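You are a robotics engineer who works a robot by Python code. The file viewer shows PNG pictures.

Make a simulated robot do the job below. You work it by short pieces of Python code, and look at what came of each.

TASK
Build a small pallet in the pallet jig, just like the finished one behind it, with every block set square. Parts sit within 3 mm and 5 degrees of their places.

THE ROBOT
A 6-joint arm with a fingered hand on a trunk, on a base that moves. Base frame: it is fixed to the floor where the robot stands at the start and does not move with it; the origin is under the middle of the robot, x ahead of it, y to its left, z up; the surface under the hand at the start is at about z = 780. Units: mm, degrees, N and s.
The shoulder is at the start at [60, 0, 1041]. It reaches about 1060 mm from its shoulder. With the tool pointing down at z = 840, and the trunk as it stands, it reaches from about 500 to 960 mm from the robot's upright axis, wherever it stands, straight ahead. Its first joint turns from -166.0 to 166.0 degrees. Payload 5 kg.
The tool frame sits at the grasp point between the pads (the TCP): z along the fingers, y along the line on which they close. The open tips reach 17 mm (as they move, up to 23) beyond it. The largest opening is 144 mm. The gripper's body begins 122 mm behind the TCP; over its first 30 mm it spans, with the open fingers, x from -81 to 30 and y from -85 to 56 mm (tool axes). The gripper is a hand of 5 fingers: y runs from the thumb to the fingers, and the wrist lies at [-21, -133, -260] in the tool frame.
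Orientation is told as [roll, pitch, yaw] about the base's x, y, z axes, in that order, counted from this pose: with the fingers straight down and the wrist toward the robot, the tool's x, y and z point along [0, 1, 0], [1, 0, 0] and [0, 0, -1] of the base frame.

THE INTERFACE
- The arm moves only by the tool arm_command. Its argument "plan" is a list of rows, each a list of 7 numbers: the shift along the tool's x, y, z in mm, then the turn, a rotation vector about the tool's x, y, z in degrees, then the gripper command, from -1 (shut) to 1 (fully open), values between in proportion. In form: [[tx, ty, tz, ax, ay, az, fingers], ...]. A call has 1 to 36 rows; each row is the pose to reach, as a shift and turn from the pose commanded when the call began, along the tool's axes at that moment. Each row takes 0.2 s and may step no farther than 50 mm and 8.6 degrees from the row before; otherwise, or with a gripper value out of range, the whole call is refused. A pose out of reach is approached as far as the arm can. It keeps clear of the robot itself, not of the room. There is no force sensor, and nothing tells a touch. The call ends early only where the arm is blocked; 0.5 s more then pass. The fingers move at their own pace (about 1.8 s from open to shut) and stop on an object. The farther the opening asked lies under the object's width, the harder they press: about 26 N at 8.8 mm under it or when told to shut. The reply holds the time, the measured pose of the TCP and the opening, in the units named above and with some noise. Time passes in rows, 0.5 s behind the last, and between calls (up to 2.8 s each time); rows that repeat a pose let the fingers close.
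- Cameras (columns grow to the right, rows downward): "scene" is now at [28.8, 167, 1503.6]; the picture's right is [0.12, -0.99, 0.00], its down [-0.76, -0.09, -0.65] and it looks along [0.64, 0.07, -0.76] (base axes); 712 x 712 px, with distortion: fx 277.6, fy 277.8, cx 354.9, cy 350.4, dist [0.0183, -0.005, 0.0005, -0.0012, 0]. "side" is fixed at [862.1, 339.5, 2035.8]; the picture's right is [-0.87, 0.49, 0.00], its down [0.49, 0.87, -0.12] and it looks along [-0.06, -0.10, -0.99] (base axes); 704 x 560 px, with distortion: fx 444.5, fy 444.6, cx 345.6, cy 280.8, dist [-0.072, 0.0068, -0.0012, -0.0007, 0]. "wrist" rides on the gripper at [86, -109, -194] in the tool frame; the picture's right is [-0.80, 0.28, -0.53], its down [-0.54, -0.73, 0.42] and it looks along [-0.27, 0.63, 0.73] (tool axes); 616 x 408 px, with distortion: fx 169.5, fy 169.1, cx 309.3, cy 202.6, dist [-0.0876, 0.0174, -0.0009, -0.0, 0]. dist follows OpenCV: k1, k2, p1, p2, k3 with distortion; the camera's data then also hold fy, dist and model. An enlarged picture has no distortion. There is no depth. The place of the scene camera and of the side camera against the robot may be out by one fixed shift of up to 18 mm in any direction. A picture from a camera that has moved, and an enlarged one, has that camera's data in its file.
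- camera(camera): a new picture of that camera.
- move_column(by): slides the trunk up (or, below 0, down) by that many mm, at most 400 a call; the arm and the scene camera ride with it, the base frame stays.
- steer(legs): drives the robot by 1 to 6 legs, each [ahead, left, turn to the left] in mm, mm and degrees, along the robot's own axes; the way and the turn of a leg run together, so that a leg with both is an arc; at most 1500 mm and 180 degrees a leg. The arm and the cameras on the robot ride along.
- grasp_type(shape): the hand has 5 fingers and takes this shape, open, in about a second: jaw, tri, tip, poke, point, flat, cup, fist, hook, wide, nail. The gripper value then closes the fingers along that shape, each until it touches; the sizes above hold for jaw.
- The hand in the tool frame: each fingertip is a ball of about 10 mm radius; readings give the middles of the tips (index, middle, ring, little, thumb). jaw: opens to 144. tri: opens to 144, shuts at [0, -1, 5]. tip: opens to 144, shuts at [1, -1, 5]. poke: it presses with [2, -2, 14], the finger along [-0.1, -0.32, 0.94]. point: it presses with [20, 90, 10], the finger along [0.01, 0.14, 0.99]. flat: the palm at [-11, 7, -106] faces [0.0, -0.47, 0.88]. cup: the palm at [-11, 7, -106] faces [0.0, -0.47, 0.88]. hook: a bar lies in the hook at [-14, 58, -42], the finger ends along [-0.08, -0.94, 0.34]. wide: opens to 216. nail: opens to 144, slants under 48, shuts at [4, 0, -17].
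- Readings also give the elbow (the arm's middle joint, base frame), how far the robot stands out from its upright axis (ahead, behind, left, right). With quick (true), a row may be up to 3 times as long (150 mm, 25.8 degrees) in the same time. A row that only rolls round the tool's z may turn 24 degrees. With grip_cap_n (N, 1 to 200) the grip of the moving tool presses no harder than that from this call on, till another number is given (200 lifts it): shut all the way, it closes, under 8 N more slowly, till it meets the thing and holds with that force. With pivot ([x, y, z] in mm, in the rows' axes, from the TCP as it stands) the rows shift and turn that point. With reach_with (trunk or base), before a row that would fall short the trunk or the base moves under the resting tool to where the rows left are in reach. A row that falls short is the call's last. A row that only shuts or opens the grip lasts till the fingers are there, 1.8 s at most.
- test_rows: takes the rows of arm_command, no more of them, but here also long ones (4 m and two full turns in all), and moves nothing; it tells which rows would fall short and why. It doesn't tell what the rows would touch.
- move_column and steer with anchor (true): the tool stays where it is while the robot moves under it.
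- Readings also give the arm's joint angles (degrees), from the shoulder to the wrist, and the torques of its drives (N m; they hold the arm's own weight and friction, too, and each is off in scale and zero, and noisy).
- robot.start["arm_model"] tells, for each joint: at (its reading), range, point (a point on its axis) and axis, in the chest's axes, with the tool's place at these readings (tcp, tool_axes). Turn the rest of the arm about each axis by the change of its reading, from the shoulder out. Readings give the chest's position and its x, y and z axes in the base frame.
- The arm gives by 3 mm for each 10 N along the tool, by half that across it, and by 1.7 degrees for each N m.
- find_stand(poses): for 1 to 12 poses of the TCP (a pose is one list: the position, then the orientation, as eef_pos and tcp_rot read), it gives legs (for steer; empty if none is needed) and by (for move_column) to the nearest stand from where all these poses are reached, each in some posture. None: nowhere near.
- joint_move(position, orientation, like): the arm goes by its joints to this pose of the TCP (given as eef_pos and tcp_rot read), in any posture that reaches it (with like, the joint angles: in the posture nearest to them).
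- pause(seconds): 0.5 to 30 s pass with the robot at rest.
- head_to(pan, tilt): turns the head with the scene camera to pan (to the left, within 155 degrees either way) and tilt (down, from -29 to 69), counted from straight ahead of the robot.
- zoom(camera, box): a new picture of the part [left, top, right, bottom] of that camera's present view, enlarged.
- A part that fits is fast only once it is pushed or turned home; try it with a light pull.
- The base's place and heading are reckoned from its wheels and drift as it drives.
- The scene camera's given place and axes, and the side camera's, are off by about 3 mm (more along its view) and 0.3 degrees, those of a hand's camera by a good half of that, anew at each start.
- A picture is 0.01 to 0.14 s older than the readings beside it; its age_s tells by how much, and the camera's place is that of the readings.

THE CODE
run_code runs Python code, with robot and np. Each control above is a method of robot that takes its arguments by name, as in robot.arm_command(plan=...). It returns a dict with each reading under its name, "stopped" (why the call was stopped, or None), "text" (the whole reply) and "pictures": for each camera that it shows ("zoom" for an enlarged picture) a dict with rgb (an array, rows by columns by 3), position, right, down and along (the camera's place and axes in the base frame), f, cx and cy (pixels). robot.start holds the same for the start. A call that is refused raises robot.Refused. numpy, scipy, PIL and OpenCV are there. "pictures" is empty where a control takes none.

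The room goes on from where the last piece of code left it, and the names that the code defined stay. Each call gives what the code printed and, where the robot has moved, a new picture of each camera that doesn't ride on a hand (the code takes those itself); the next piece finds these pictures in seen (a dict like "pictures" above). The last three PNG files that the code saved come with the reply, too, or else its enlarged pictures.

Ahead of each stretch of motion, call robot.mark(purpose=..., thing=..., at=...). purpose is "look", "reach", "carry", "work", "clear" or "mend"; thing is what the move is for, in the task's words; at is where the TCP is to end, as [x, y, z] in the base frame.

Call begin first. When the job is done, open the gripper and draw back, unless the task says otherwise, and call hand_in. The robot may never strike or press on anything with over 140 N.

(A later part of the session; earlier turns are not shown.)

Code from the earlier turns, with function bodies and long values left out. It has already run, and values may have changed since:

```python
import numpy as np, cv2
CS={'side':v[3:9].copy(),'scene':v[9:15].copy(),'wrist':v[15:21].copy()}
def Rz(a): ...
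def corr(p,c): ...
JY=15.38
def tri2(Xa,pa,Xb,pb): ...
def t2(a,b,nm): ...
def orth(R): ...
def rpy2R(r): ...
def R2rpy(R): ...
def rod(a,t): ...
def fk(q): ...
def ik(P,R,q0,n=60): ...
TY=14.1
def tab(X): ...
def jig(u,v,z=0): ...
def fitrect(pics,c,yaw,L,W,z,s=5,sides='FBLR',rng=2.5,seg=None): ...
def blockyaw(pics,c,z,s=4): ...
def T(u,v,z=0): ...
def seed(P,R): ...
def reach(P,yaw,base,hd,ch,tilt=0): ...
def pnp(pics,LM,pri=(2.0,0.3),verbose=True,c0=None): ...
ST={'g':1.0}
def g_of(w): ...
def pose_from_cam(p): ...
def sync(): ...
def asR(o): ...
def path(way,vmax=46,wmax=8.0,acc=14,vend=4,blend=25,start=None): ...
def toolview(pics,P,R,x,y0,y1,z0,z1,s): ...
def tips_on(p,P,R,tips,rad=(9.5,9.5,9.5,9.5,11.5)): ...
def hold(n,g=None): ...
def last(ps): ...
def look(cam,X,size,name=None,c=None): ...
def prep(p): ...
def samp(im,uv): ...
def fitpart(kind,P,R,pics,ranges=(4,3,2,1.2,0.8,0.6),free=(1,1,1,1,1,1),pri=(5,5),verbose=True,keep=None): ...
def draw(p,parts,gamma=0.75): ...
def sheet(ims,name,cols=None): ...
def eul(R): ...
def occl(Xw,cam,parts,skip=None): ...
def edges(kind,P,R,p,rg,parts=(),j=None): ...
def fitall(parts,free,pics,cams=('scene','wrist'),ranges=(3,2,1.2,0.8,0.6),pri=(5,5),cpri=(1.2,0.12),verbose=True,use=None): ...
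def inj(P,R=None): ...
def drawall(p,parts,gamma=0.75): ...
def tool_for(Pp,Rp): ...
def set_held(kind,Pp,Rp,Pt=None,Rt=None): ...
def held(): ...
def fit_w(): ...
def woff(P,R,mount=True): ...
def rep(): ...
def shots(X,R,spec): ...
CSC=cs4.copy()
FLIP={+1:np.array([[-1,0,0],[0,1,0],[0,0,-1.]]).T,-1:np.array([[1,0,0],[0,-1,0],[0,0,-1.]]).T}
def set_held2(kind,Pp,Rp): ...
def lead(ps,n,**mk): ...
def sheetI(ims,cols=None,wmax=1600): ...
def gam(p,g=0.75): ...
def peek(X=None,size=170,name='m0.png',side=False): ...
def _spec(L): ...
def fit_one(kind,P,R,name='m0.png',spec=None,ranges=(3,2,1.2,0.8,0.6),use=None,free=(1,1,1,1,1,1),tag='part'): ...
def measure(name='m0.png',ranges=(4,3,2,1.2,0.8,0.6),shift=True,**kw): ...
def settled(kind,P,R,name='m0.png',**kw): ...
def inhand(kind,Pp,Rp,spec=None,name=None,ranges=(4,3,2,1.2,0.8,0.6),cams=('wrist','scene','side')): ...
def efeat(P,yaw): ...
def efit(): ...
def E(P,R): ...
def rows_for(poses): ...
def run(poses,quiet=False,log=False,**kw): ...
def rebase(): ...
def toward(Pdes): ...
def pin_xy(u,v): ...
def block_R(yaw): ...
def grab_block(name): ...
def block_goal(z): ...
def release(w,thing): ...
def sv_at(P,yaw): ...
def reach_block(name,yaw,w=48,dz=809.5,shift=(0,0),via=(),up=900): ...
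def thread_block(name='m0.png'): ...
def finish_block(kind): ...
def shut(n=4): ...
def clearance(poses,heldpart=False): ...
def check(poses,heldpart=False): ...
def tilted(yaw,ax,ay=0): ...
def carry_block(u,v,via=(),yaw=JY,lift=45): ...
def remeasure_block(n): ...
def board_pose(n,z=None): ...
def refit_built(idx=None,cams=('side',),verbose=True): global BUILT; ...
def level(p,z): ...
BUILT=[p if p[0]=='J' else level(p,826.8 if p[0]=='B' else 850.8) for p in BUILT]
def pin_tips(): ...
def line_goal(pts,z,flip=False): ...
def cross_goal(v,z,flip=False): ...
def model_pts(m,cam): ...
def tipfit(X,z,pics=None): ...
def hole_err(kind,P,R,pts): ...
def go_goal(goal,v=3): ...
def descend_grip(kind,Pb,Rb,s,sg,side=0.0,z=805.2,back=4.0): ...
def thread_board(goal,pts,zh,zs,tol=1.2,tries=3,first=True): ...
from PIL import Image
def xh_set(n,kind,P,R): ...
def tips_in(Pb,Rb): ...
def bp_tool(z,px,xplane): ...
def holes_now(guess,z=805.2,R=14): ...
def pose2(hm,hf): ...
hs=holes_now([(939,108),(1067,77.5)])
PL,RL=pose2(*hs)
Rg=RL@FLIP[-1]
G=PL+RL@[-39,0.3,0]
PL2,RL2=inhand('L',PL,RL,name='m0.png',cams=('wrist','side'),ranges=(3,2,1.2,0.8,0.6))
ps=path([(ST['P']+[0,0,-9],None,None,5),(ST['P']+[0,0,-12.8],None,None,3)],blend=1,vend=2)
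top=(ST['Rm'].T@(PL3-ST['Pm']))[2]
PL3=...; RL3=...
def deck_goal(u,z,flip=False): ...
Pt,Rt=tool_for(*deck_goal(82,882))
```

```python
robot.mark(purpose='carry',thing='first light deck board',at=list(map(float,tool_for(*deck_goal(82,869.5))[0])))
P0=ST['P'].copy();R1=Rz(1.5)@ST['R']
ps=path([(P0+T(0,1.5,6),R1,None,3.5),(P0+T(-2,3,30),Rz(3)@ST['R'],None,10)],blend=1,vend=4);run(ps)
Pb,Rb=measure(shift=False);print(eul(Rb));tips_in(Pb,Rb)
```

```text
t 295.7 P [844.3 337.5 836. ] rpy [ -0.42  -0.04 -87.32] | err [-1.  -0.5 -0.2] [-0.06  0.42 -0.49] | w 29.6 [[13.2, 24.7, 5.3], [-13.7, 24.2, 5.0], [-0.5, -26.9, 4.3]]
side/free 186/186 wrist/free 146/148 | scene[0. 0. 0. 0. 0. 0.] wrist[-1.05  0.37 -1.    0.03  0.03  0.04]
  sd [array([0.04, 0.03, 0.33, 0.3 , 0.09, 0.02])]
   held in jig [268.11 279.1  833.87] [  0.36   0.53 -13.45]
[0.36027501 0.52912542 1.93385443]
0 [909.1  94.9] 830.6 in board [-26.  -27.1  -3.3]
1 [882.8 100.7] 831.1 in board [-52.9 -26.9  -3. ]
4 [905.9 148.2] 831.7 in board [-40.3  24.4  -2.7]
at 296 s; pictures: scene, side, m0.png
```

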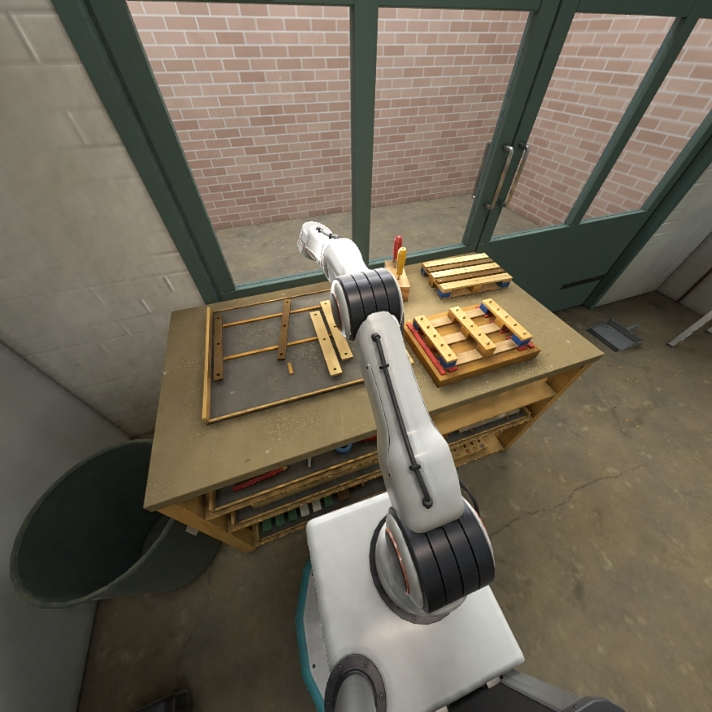

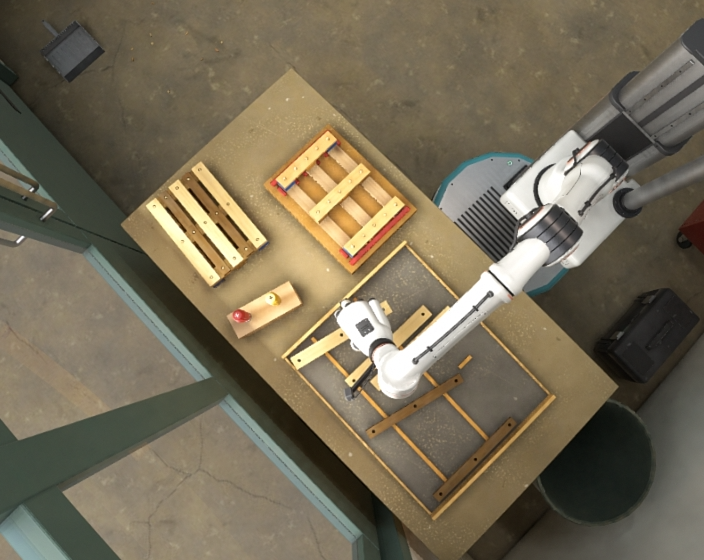

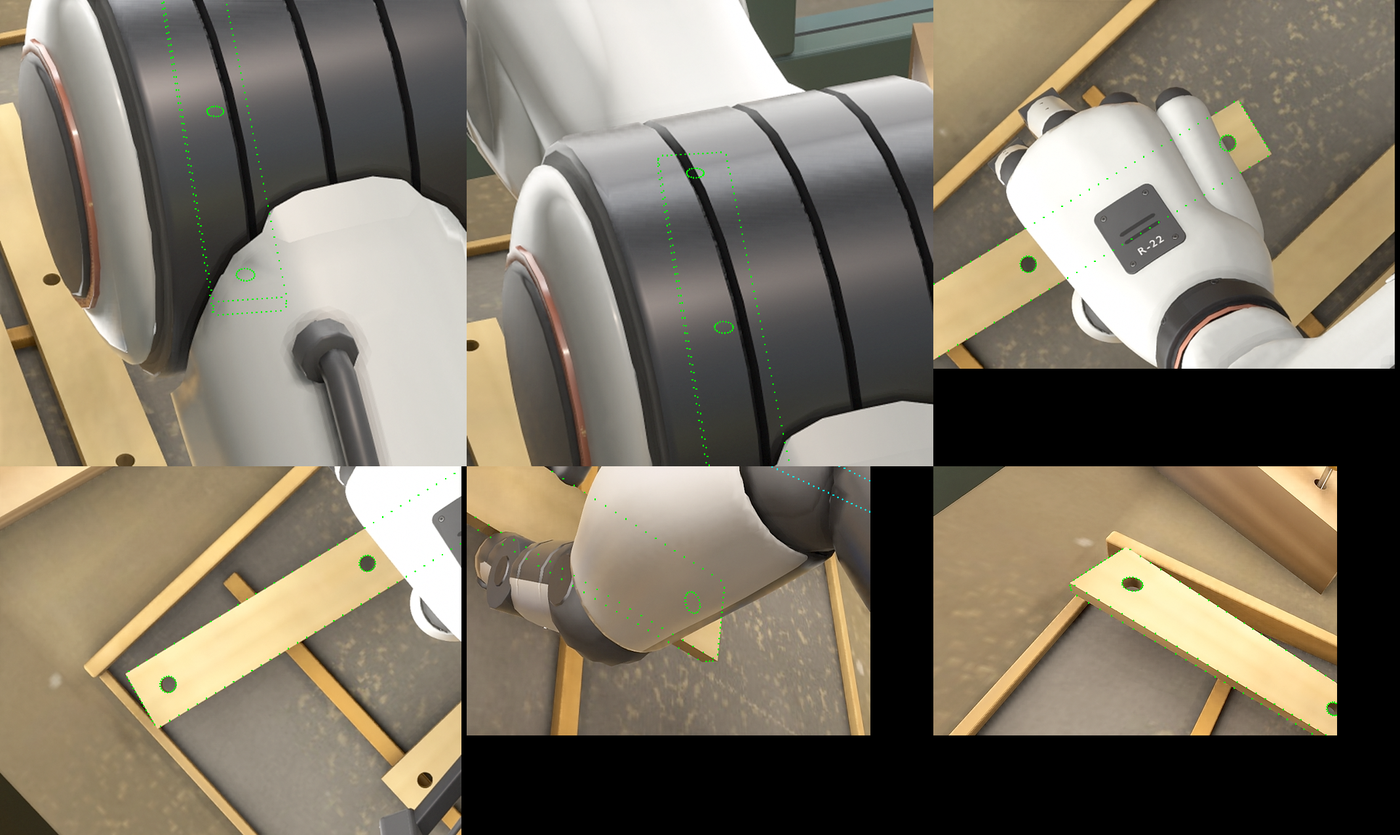

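```python
Pt,Rt=tool_for(*deck_goal(82,882))
P0=ST['P'].copy()
ps=path([(P0+T(-8,5,22),Rz(5)@ST['R'],None,16),(T(815,85,905),-35,None),(Pt+Rz(JY)@[0,25,24],Rt,None),(Pt+[0,0,12],Rt,None,12),(Pt,Rt,None,5)],vmax=40,wmax=7.2,acc=11,blend=16,vend=2)
assert check(ps,True);run(ps,log=True)
Pb,Rb=measure();pts=[pin_xy(82,v) for v in(-132,0,132)];hole_err('L',Pb,Rb,pts);tips_in(Pb,Rb)
```

```text
clear 91 rows 23 min sv 62 max dq 26.5 err 0.0 q [ 49.  39.  71.  22.  60. -87.]
t 301.6 P [789.8 -12.  884.2] rpy [ 0.54 -0.25 15.94] | err [ 0.1 -0.3  0.2] [-0.02  0.12 -0.59] | w 29.6 [[13.2, 24.7, 5.3], [-13.7, 24.2, 5.0], [-0.5, -26.9, 4.3]]
scene/fix 605/700 scene/free 265/283 side/free 149/179 wrist/fix 106/126 wrist/free 153/156 | scene[ 0.76 -0.48  0.15  0.09  0.   -0.01] wrist[-0.25  0.86 -1.76  0.05 -0.01  0.09]
  sd [array([0.04, 0.03, 0.05, 0.15, 0.02, 0.02])]
   held in jig [ 82.15   5.08 881.8 ] [ 0.24 -0.33 89.82]
   holes - pins [[-0.0, 3.1, 872.0], [0.2, 3.1, 872.8], [0.4, 3.1, 873.6]]
0 [ 787.4 -190.1] 879.2 in board [-28.3 -26.4  -2.4]
1 [ 787.7 -217. ] 879.2 in board [-55.2 -26.3  -2.2]
4 [ 736.2 -205.4] 879.8 in board [-42.7  25.   -1.8]
at 302 s; pictures: scene, side, m0.png
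```

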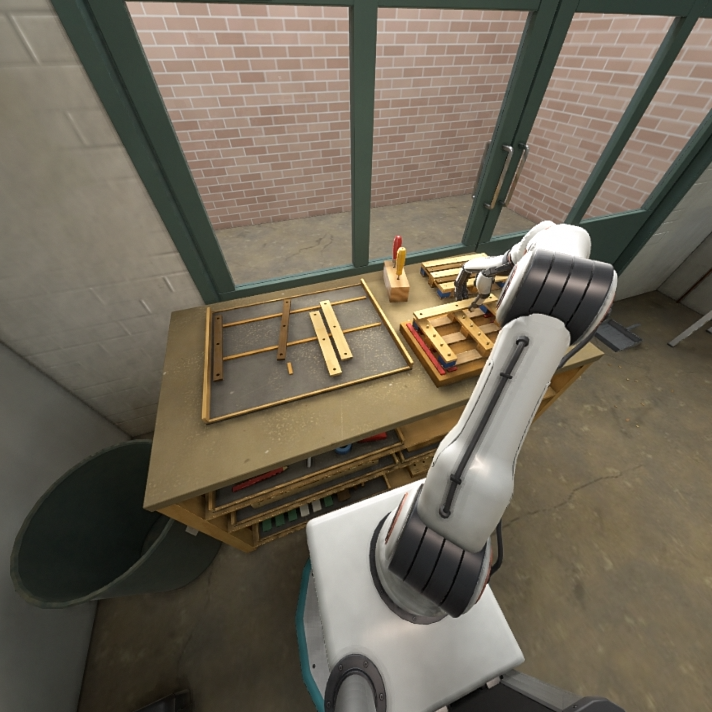

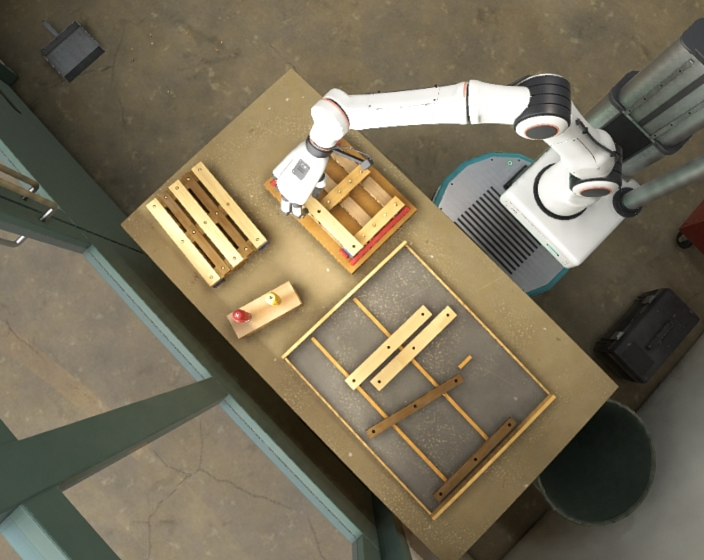

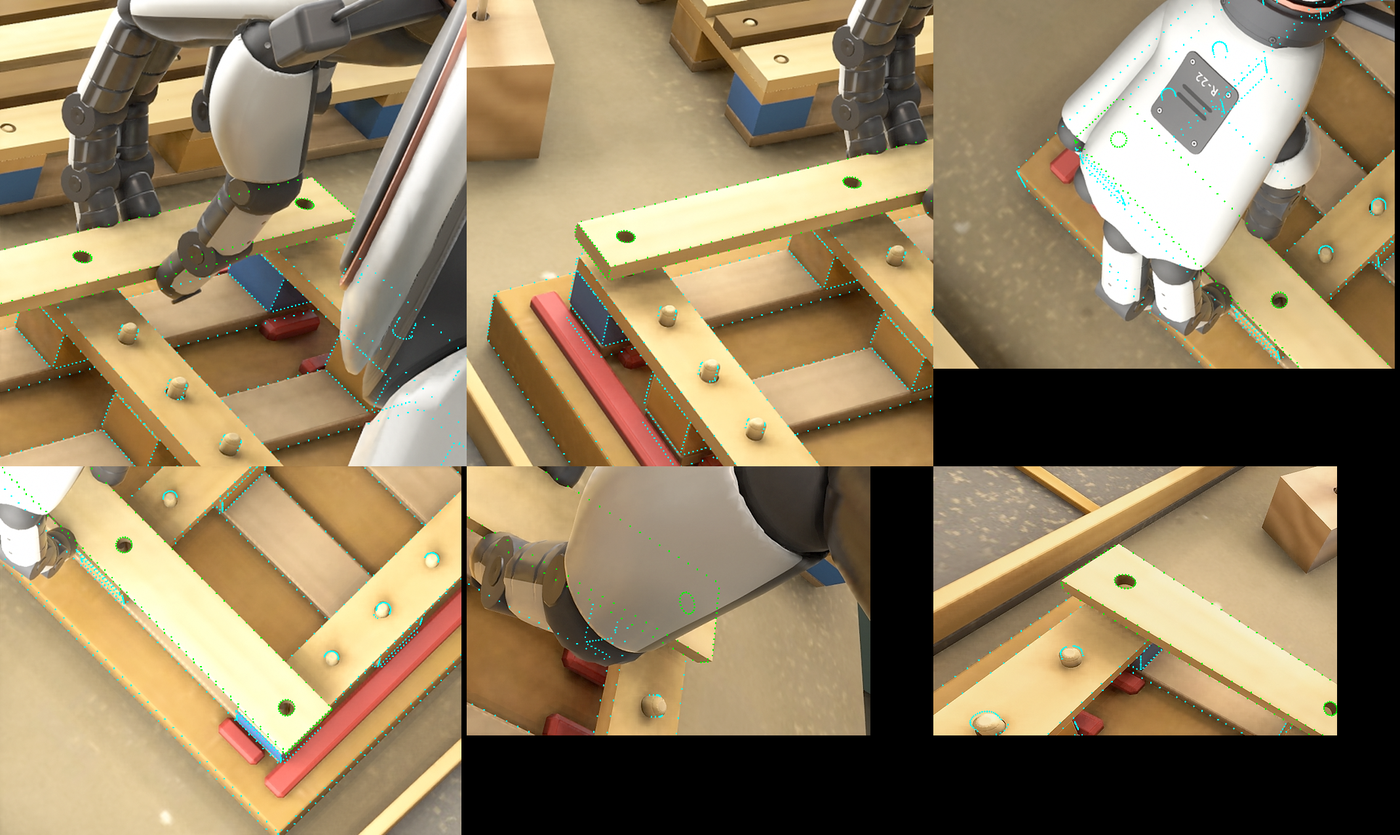

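```python
import cv2
def rect(p,C,half,z,s=10):
    n=int(2*half*s);g=(np.arange(n)+.5)/s-half
    U,V=np.meshgrid(-g,-g,indexing='ij')  # rows: +u up ; cols: +v left
    X=np.array([C[0],C[1],z])+U[...,None]*Rz(JY)[:,0]+V[...,None]*Rz(JY)[:,1]
    d=X-p['position'];w=d@p['along'];mx=(p['cx']+p['f']*(d@p['right'])/w).astype(np.float32);my=(p['cy']+p['f']*(d@p['down'])/w).astype(np.float32)
    return cv2.remap(p['rgb'],mx,my,cv2.INTER_CUBIC)
def pin_sheet(items,cam='side',z=868.6,name='m0.png',half=11,s=12,cols=6):
    ims=[]
    for C in items:
        p=look(cam,np.r_[C[:2],z],120 if cam=='side' else 60,None,{'side':CS['side'],'scene':CSC,'wrist':ST['cw']}[cam])
        im=rect(p,C,half,z,s).copy();c=int(half*s)
        cv2.circle(im,(c,c),int(2.7*s),(0,255,0),1);cv2.drawMarker(im,(c,c),(255,0,0),cv2.MARKER_CROSS,12,1)
        cv2.putText(im,'%.1f %.1f'%tuple(inj(np.r_[C[:2],z])[:2]),(3,14),cv2.FONT_HERSHEY_SIMPLEX,0.45,(255,255,255),1)
        ims.append(im)
    while len(ims)%cols:ims.append(np.zeros_like(ims[0]))
    Image.fromarray(np.vstack([np.hstack(ims[i:i+cols]) for i in range(0,len(ims),cols)])).save(name)
def stub_xy(u,v):
    b=min([p for p in BUILT if p[0]=='C'],key=lambda p:abs(inj(p[1])[1]-v))
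    c=[b[1]+b[2]@[s,0,0] for s in(-41,41)];return min(c,key=lambda X:abs(inj(X)[0]-u))
items=[f(u,v) for v in(132,0) for u,f in[(-82,pin_xy),(-41,stub_xy),(0,pin_xy),(41,stub_xy),(82,pin_xy)]]
pin_sheet(items,cols=5);pin_sheet(items,'scene',name='m1.png',cols=5)
```

```text
at 302 s; pictures: m0.png, m1.png
```

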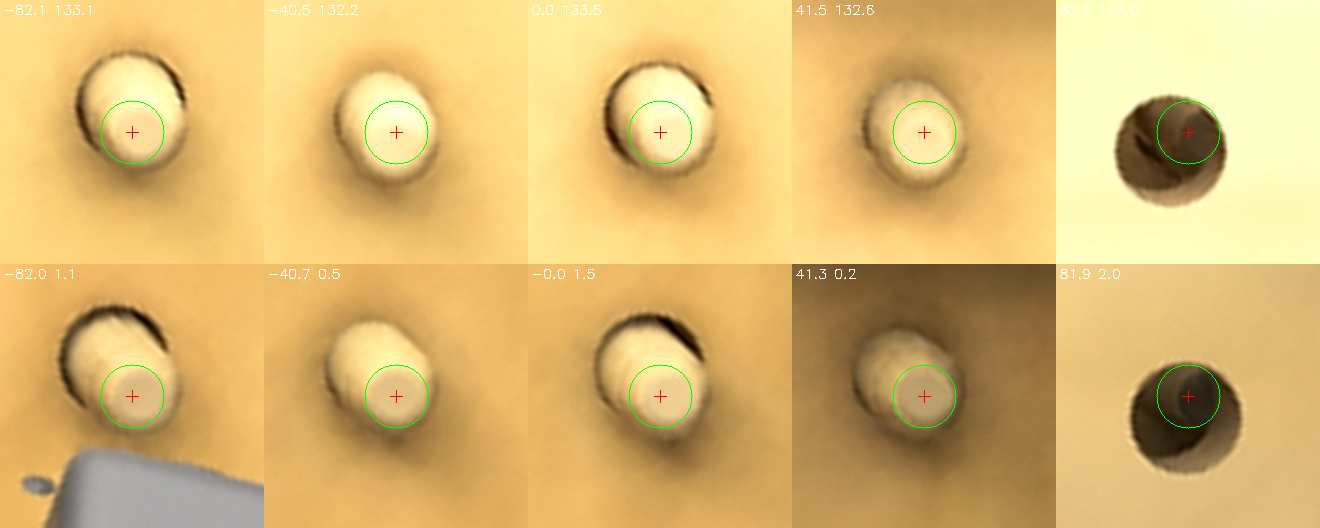

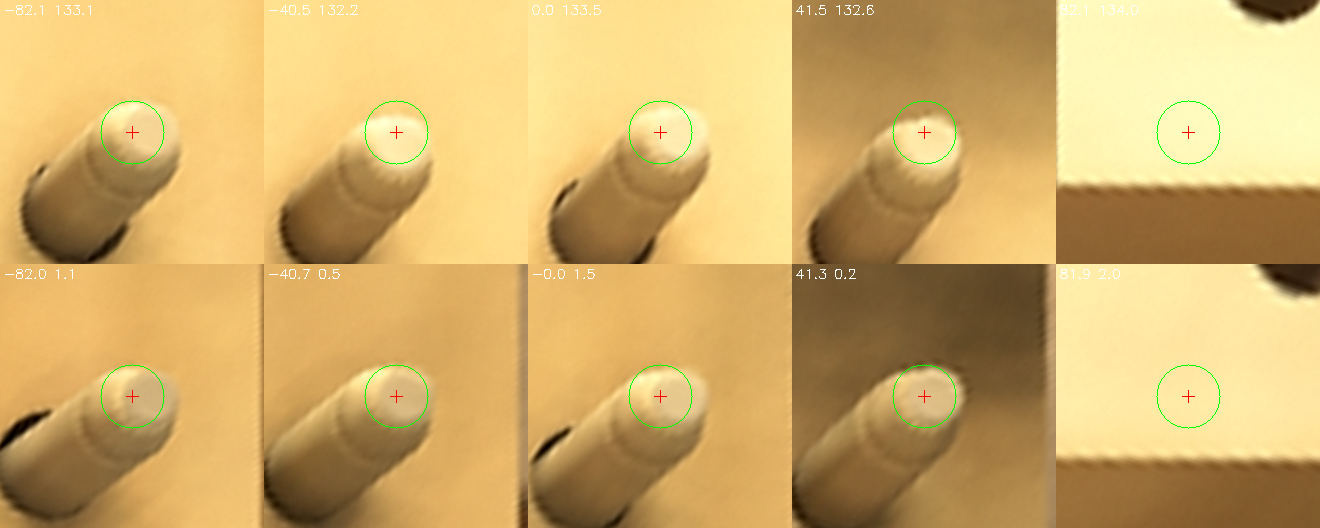

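```python
for i,p in enumerate(BUILT):
    if p[0]=='B':
        q=inj(p[1]);BUILT[i]=(p[0],jig(q[0],0.7,p[1][2]),p[2])
pts=[pin_xy(82,v) for v in(-132,0,132)]
go_goal(deck_goal(82,879.5))
ok=thread_board(lambda z:deck_goal(82,z),pts,879.3,869.3,tol=1.1);print(ok)
```

```text
t 302.4 P [791.2 -14.5 881.7] rpy [ 0.61 -0.27 16.5 ] | err [ 0.5  1.5 -0.3] [ 0.32  0.44 -0.13] | w 29.6 [[13.2, 24.7, 5.3], [-13.7, 24.2, 5.0], [-0.5, -26.9, 4.3]]
scene/fix 622/713 scene/free 265/285 side/free 176/188 wrist/fix 104/133 wrist/free 143/147 | scene[ 0.65 -0.1   0.4   0.09  0.01 -0.04] wrist[-0.41 -0.59 -1.29 -0.02 -0.01  0.04]
  sd [array([0.04, 0.03, 0.05, 0.14, 0.02, 0.02])]
   held in jig [ 81.67   0.5  879.87] [ 0.37 -0.42 90.34]
   holes - pins [[0.7, -0.1, 869.9], [-0.3, -0.1, 870.9], [-1.3, -0.1, 871.8]]
t 303.0 P [791.6 -16.1 882.3] rpy [-0.15 -0.99 15.99] | err [ 1.  -0.2  0.6] [ 0.1   0.   -0.22] | w 29.6 [[13.2, 24.7, 5.3], [-13.7, 24.2, 5.0], [-0.5, -26.9, 4.3]]
scene/fix 613/712 scene/free 264/286 side/free 166/179 wrist/fix 113/140 wrist/free 137/140 | scene[ 0.64 -0.2   0.16  0.08  0.02 -0.02] wrist[-1.01  0.2  -1.59  0.04  0.03  0.02]
  sd [array([0.04, 0.03, 0.05, 0.15, 0.02, 0.02])]
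   held in jig [ 81.65   0.06 879.52] [-0.3   0.32 89.79]
   holes - pins [[-0.5, -0.7, 871.3], [-0.2, -0.7, 870.5], [0.1, -0.7, 869.8]]
t 304.1 P [789.8 -15.7 870.3] rpy [ 0.07 -0.41 16.  ] | err [-0.9 -0.5 -0.9] [-0.08  0.24 -0.33] | w 28.5 [[12.0, 24.1, 5.1], [-11.8, 24.3, 6.0], [-0.5, -26.9, 4.3]]
scene/fix 576/650 scene/free 269/278 side/free 152/182 wrist/fix 102/137 wrist/free 147/152 | scene[ 1.   -0.12  0.17  0.06  0.03 -0.02] wrist[ 0.32  0.65 -0.77  0.04 -0.01  0.03]
  sd [array([0.04, 0.03, 0.06, 0.15, 0.02, 0.02])]
   held in jig [ 81.25   0.97 868.64] [ 0.13 -0.13 89.97]
   holes - pins [[-0.6, 0.3, 859.4], [-0.7, 0.3, 859.6], [-0.8, 0.3, 859.9]]
True
at 304 s; pictures: scene, side, m0.png
```

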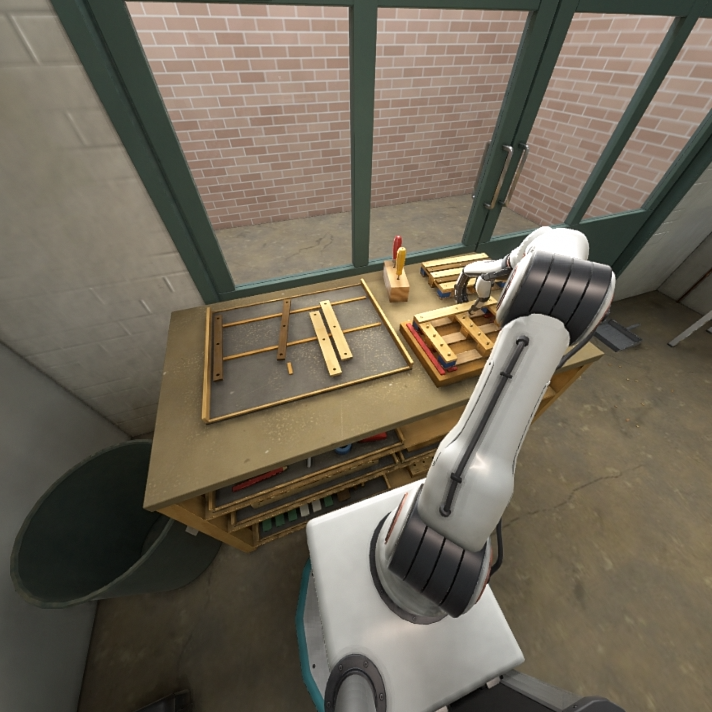

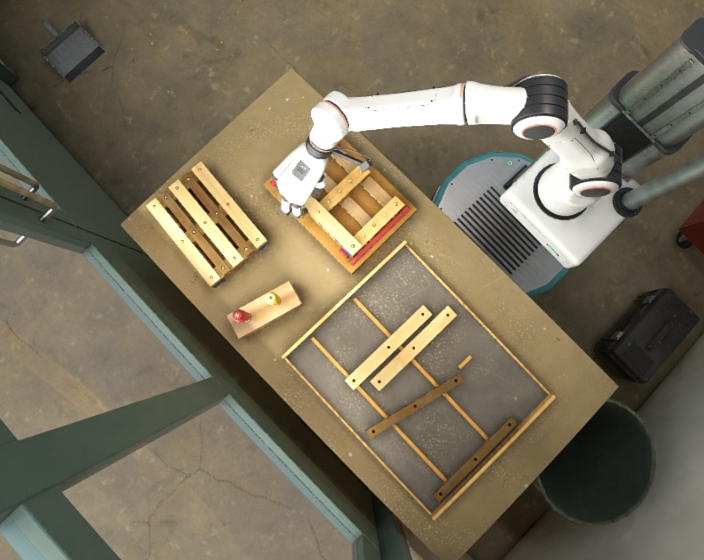

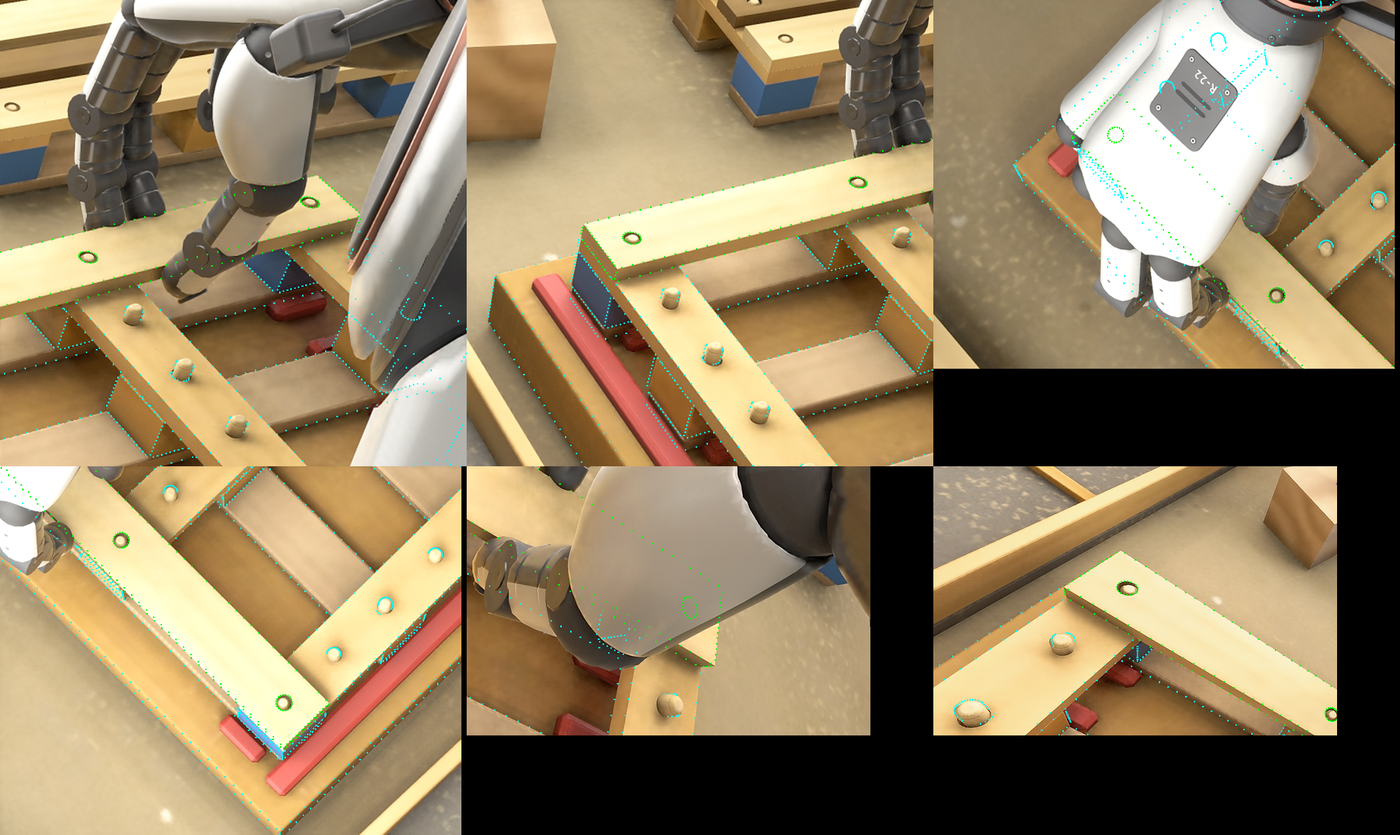

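```python
release(46,'first light deck board')
k,Pb,Rb=held()
pl=settled('L',Pb,Rb,name=None);BUILT.append(level(pl,868.8))
PL,RL=board_pose('L2');print(tab(PL),eul(RL))
Rg=RL@FLIP[1];H=PL+RL@[39,24.3-33.4,0];H[2]=826
print(R2rpy(Rg),tab(H),sv_at(H,Rg),sv_at(H+T(0,-25,-20),Rg))
P0=ST['P'].copy()
ps=path([(np.r_[P0[:2],905],None,None,22),(T(830,60,910),55,None),(H+T(-5,-10,40),Rg,None),(H,Rg,None,12)],vmax=42,wmax=7.5,acc=12,blend=20,vend=3)
assert check(ps)
robot.mark(purpose='reach',thing='second light deck board',at=list(map(float,H+T(0,-15,-20))))
run(ps,log=True)
PL2,RL2=inhand('L',PL,RL,name='m0.png',cams=('wrist','side'),ranges=(3,2,1.2,0.8,0.6));print(tab(PL2),PL2[2],eul(RL2),ST['C']['wrist']);tips_in(PL2,RL2)
```

```text
t 305.7 P [790.  -16.1 870.6] rpy [ 0.09 -0.45 15.99] | err [-0.7 -0.9 -0.7] [-0.05  0.21 -0.34] | w 46.8 [[11.9, 33.3, 4.6], [-13.6, 34.0, 5.7], [-0.5, -35.4, 4.0]]
scene/fix 576/654 scene/free 273/282 side/free 167/177 wrist/fix 106/137 wrist/free 147/150 | scene[ 0.99 -0.36  0.25  0.06  0.03 -0.  ] wrist[ 0.36  0.73 -0.66  0.03 -0.02  0.03]
  sd [array([0.04, 0.03, 0.06, 0.15, 0.02, 0.02])]
   placed in jig [ 81.27   1.01 868.61] [ 0.14 -0.12 90.1 ]
L2 moved [[-0.0, -0.0], [0.0, -0.0], [nan, nan]]
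[869.36963925 229.09624222] [ 0.          0.00313544 14.12957384]
[  0.00313544   0.         104.12957384] [908.37433106 220.0163737 ] (38, array([  13.,   65.,   34.,   -0.,  111., -142.])) (33, array([  15.,   68.,   30.,   -1.,  112., -144.]))
clear 97 rows 21 min sv 34 max dq 6.9 err 0.0 q [  13.   65.   33.   -0.  111. -142.]
t 311.0 P [826.8 435.1 827.2] rpy [  0.11   0.04 103.74] | err [-0.6  0.4  1.2] [-0.07  0.09 -0.39] | w 46.8 [[11.9, 33.3, 4.6], [-13.6, 34.0, 5.7], [-0.5, -35.4, 4.0]]
wrist/free 130/137 side/free 180/231 | wrist[ 0.92  0.04 -0.87 -0.01 -0.02 -0.03]
  sd [array([0.05, 0.05, 0.38, 0.33, 0.13, 0.03])]
  in tool [38.44  8.41 22.66] rot [ 0.58 -0.05  0.34]
[869.42036816 229.17127777] 804.5608076968548 [ 0.53517314  0.05747019 14.07987694] [ 0.91628357  0.03880918 -0.87206081 -0.0060758  -0.02462967 -0.0282059 ]
0 [896.1 253.9] 822.6 in board [26.7 24.9 17.8]
1 [921.7 254.5] 821.4 in board [52.2 25.5 16.7]
4 [908.1 185.1] 823.2 in board [ 38.7 -43.8  19.1]
at 311 s; pictures: scene, side, m0.png
```

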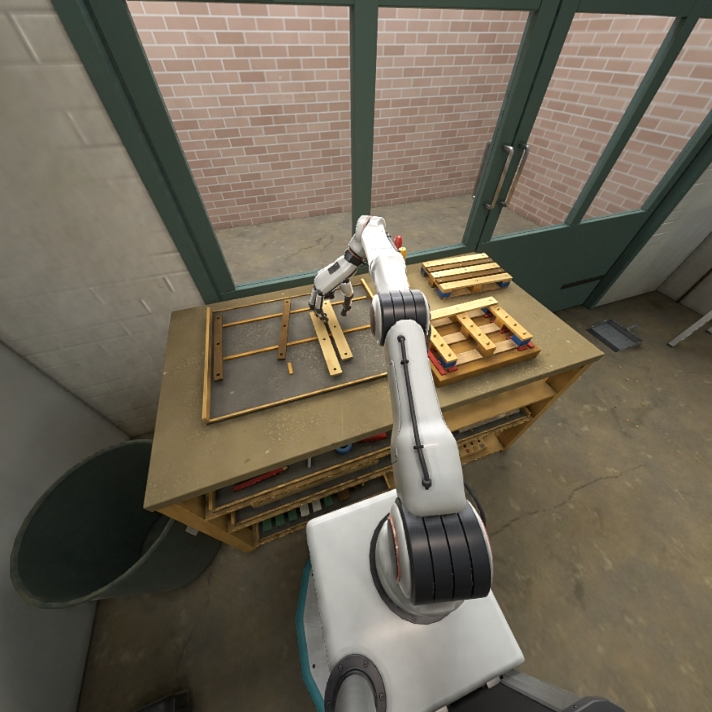

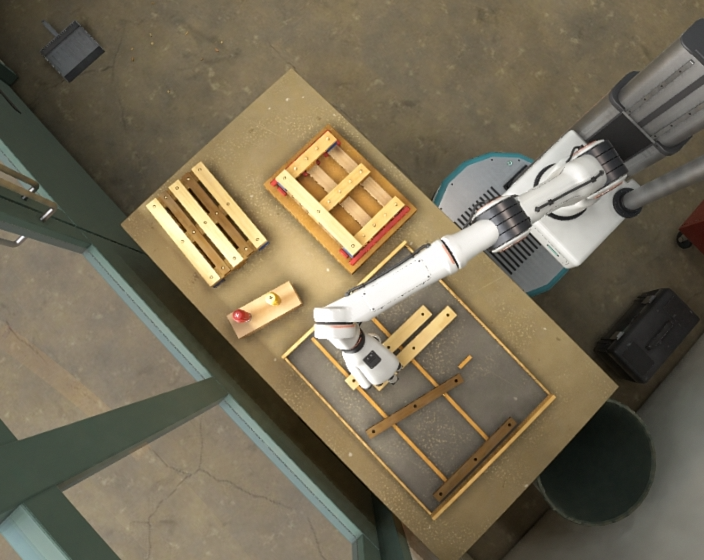

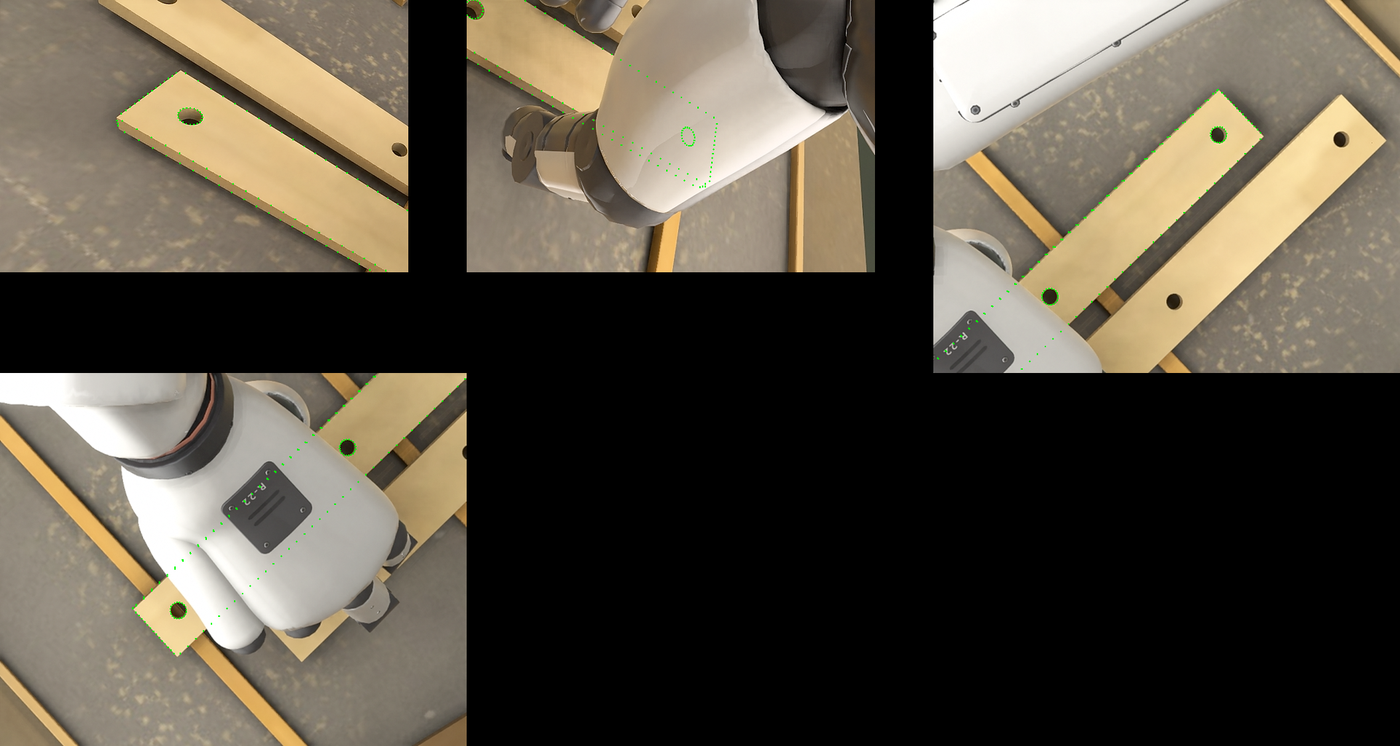

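```python
P0=ST['P'].copy()
ps=path([(P0+T(0,-1.2,-9.3),None,None,4),(P0+T(0,-4,-11.3),None,None,3),(P0+T(0,-25,-11.6),None,None,5),(P0+T(0,-24.5,-8.3),None,None,3),(P0+T(0,-18,-8.8),None,None,4)],blend=0.7,vend=2)
assert check(ps);run(ps)
hs=holes_now([(737,203),(869,205)])
peek(T(900,215,803),190,'m0.png',side=True)
```

```text
clear 104 rows 11 min sv 28 max dq 2.3 err 0.0 q [  14.   68.   29.   -2.  114. -144.]
t 313.7 P [831.4 416.8 817.7] rpy [  0.23  -0.08 103.8 ] | err [-0.2 -0.6  0.3] [ 0.03  0.24 -0.33] | w 46.9 [[11.9, 33.3, 4.6], [-12.5, 33.9, 6.1], [-0.5, -35.4, 4.0]]
  hole [743.2 203.6] rms 0.96
  hole [865.8 208.4] rms 0.03
at 314 s; pictures: scene, side, m0.png
```

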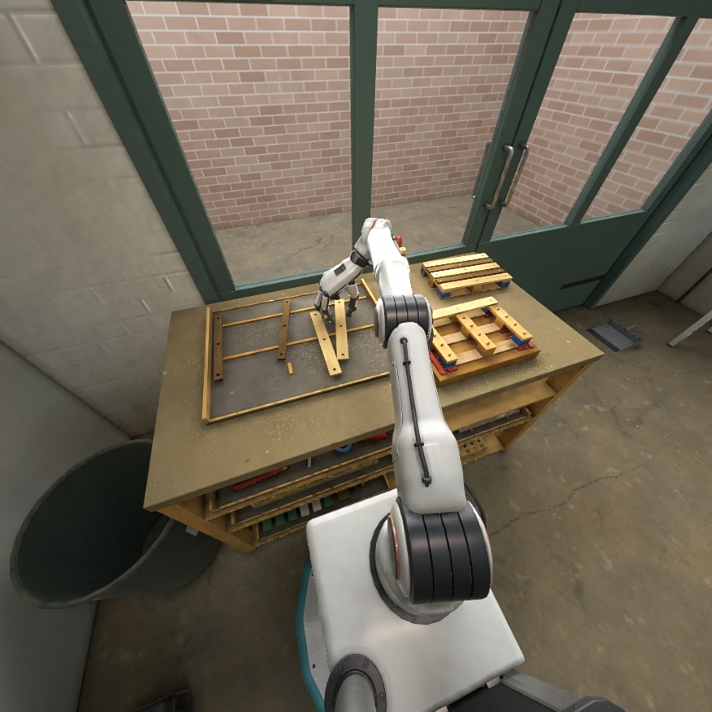

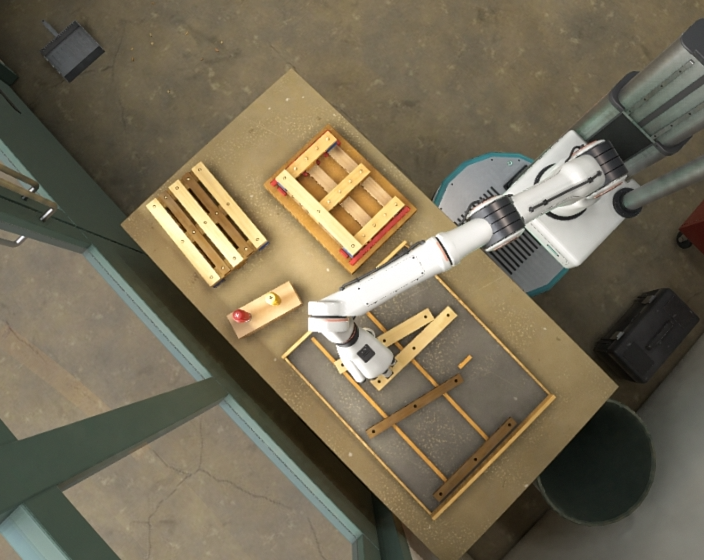

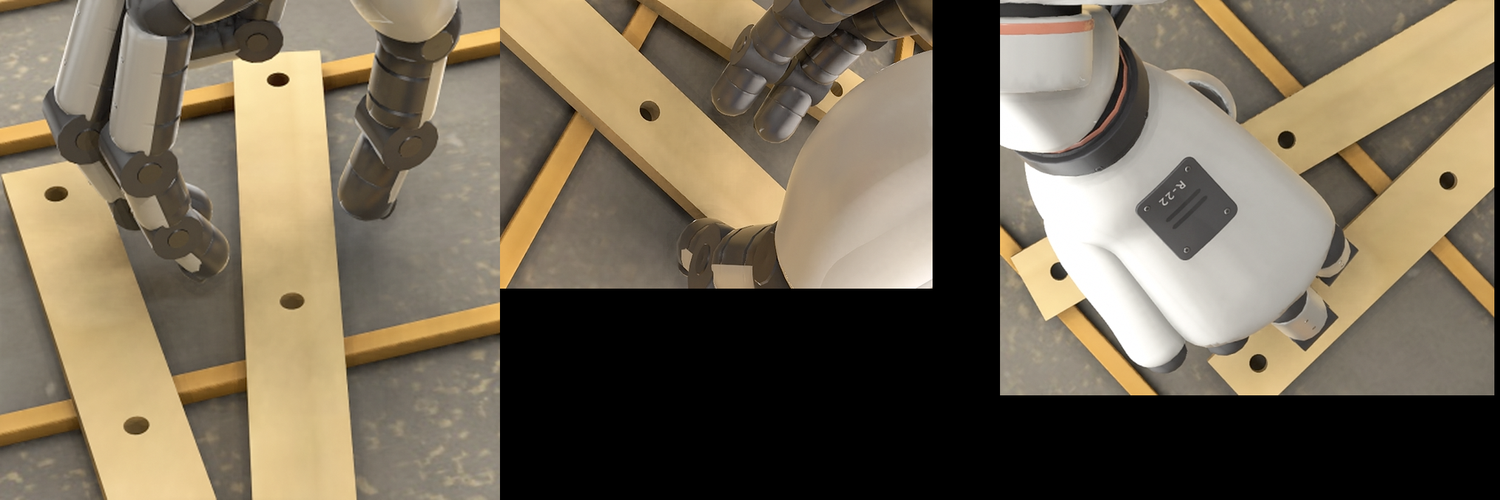

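```python
hs=holes_now([(866,208.4),(993,173)])
PL,RL=pose2(*hs);print(eul(RL)[2]-TY)
PL2,RL2=inhand('L',PL,RL,name='m0.png',cams=('wrist','side','scene'),ranges=(3,2,1.2,0.8,0.6));print(tab(PL2),PL2[2],eul(RL2),ST['C']['wrist']);tips_in(PL2,RL2)
P1,R1=board_pose('L1');print(tab(P1),eul(R1))
for s in(39,):
    G=PL2+RL2@[s,0,0];Rg=Rz(eul(RL2)[2])@FLIP[1];print(tab(G),R2rpy(Rg),sv_at(G,Rg))
```

```text
hole [865.8 208.3] rms 0.04
  hole [994.3 177.3] rms 0.45
-13.6042970974748
wrist/free 141/148 side/free 152/237 scene/free 265/274 | wrist[ 0.76 -0.04 -1.42 -0.02 -0.02 -0.01]
  sd [array([0.04, 0.02, 0.06, 0.24, 0.03, 0.01])]
  in tool [42.17  6.24 12.89] rot [  0.09  -0.22 -13.37]
[865.72387762 208.13075932] 805.0269751147671 [0.12010735 0.0154474  0.43364176] [ 0.75910431 -0.03854985 -1.42401013 -0.01618172 -0.02199661 -0.00825885]
0 [896.2 235. ] 813.2 in board [23.2 33.3  8.1]
1 [920.6 235.5] 811.6 in board [46.8 39.6  6.5]
4 [908.2 166.3] 813.7 in board [ 51.2 -30.6   8.7]
L1 moved [[0.0, -0.7], [nan, nan], [nan, nan]]
[820.75427544 278.28698171] [ 0.          0.0084275  14.12025578]
[903.6197088  198.91632127] [ 0.          0.         90.43364176] (66, array([  15.,   57.,   51.,   11.,   92., -130.]))
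at 314 s; pictures: m0.png
```

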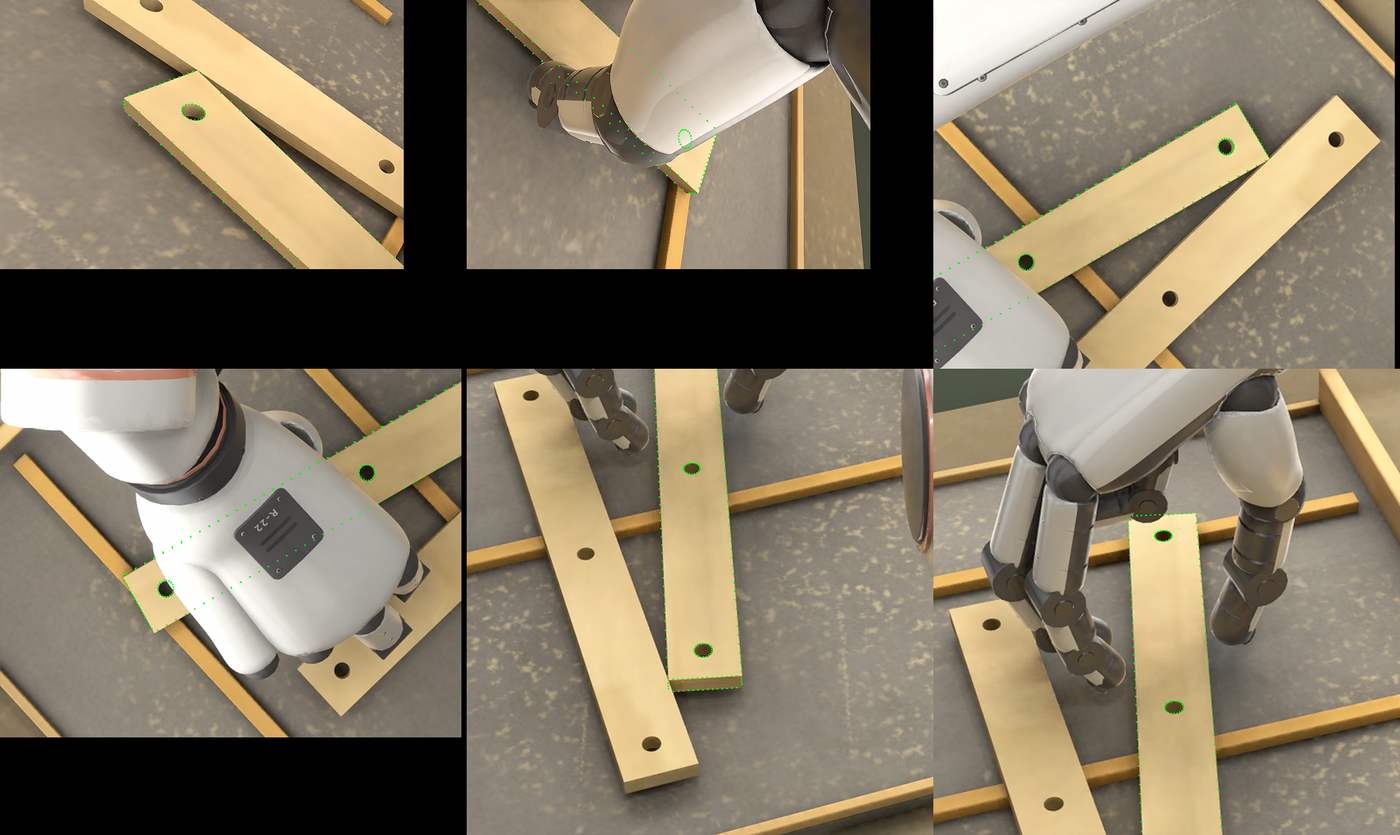

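```python
def sink_grip(kind,Pb,Rb,s,sg,side=0.0,extra=1.0,top_goal=1.2,w=None,maxtop=2.6,cams=('wrist','side','scene')):
    dc=ST['C']['wrist'][:3].copy();dc[2]=0;err=(ST['Pm']-ST['P'])*[0.6,0.6,0]+dc*0.7
    Rg=Rz(eul(Rb)[2])@FLIP[sg];Pg=Pb+Rb@[s,side,0]
    top=(ST['Rm'].T@(Pg-ST['Pm']))[2];Pg=Pg-err;Pg[2]=ST['P'][2]-(top-top_goal)-extra
    g=None if w is None else g_of(w)
    ps=path([(np.r_[Pg[:2],min(ST['P'][2]-1,Pg[2]+11)],Rg,g,6),(Pg+[0,0,3.5],None,None,5),(Pg,None,None,3)],blend=1,vend=2,wmax=7.5);assert check(ps);run(ps)
    P,R=inhand(kind,Pb,Rb,name='m0.png',cams=cams,ranges=(3,2,1.2,0.8,0.6));tips_in(P,R)
    top=(ST['Rm'].T@(P+R@[s,0,0]-ST['Pm']))[2];print('top at %.1f'%top)
    if top>maxtop:return P,R,False
    shut()
    P,R=inhand(kind,P,R,name='m0.png',cams=cams,ranges=(4,3,2,1.2,0.8,0.6));tips_in(P,R)
    set_held2(kind,P,R);return P,R,True
PL3,RL3,ok=sink_grip('L',PL2,RL2,39,1);print(ok)
for fl in(False,True):
    Pt,Rt=tool_for(*deck_goal(0,882,fl));print(fl,inj(Pt),R2rpy(Rt))
```

```text
clear 111 rows 17 min sv 35 max dq 2.0 err 0.0 q [  15.   57.   51.   11.   92. -130.]
t 317.3 P [827.1 413.6 807.1] rpy [ 0.21  0.11 90.4 ] | err [-0.5  0.2  2.2] [-0.11  0.21 -0.04] | w 47.3 [[11.9, 33.3, 4.6], [-12.5, 33.1, 6.7], [-0.5, -35.4, 4.0]]
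wrist/free 147/148 side/free 109/233 scene/free 243/257 | wrist[ 0.26 -0.2  -0.9  -0.01  0.02 -0.07]
  sd [array([0.05, 0.02, 0.07, 0.27, 0.03, 0.02])]
  in tool [38.16 -0.68  2.2 ] rot [ 0.2  -0.22  0.05]
0 [899.2 234.8] 802.5 in board [26.3 33.9 -2.6]
1 [922.9 228.9] 800.3 in board [50.7 33.7 -4.8]
4 [895.  165.2] 803.2 in board [ 38.6 -34.8  -1.8]
top at 2.1
t 318.6 P [828.7 413.1 806.5] rpy [ 0.16  0.37 90.34] | err [ 1.2 -0.4  1.6] [-0.37  0.16 -0.09] | w 29.5 [[11.2, 23.7, 4.8], [-11.8, 22.9, 5.6], [-0.1, -27.5, 4.3]]
wrist/free 148/149 side/free 154/233 scene/free 239/255 | wrist[-0.87 -0.26 -0.22 -0.    0.06 -0.05]
  sd [array([0.04, 0.02, 0.07, 0.27, 0.03, 0.01])]
  in tool [39.91 -2.37  1.44] rot [ 0.18 -0.12 -1.23]
0 [899.1 224.4] 801.5 in board [28.1 26.7 -3.5]
1 [921.3 218.1] 800.7 in board [51.1 26.4 -4.3]
4 [897.9 172. ] 802.3 in board [ 40.5 -24.3  -2.9]
True
False [ -3.22992064  40.55605223 883.35327455] [  -0.04396696   -0.19540679 -163.31457822]
True [  3.21527374 -39.15605223 883.35327455] [-0.04396696 -0.19540679 16.68542178]
at 319 s; pictures: scene, side, m0.png
```

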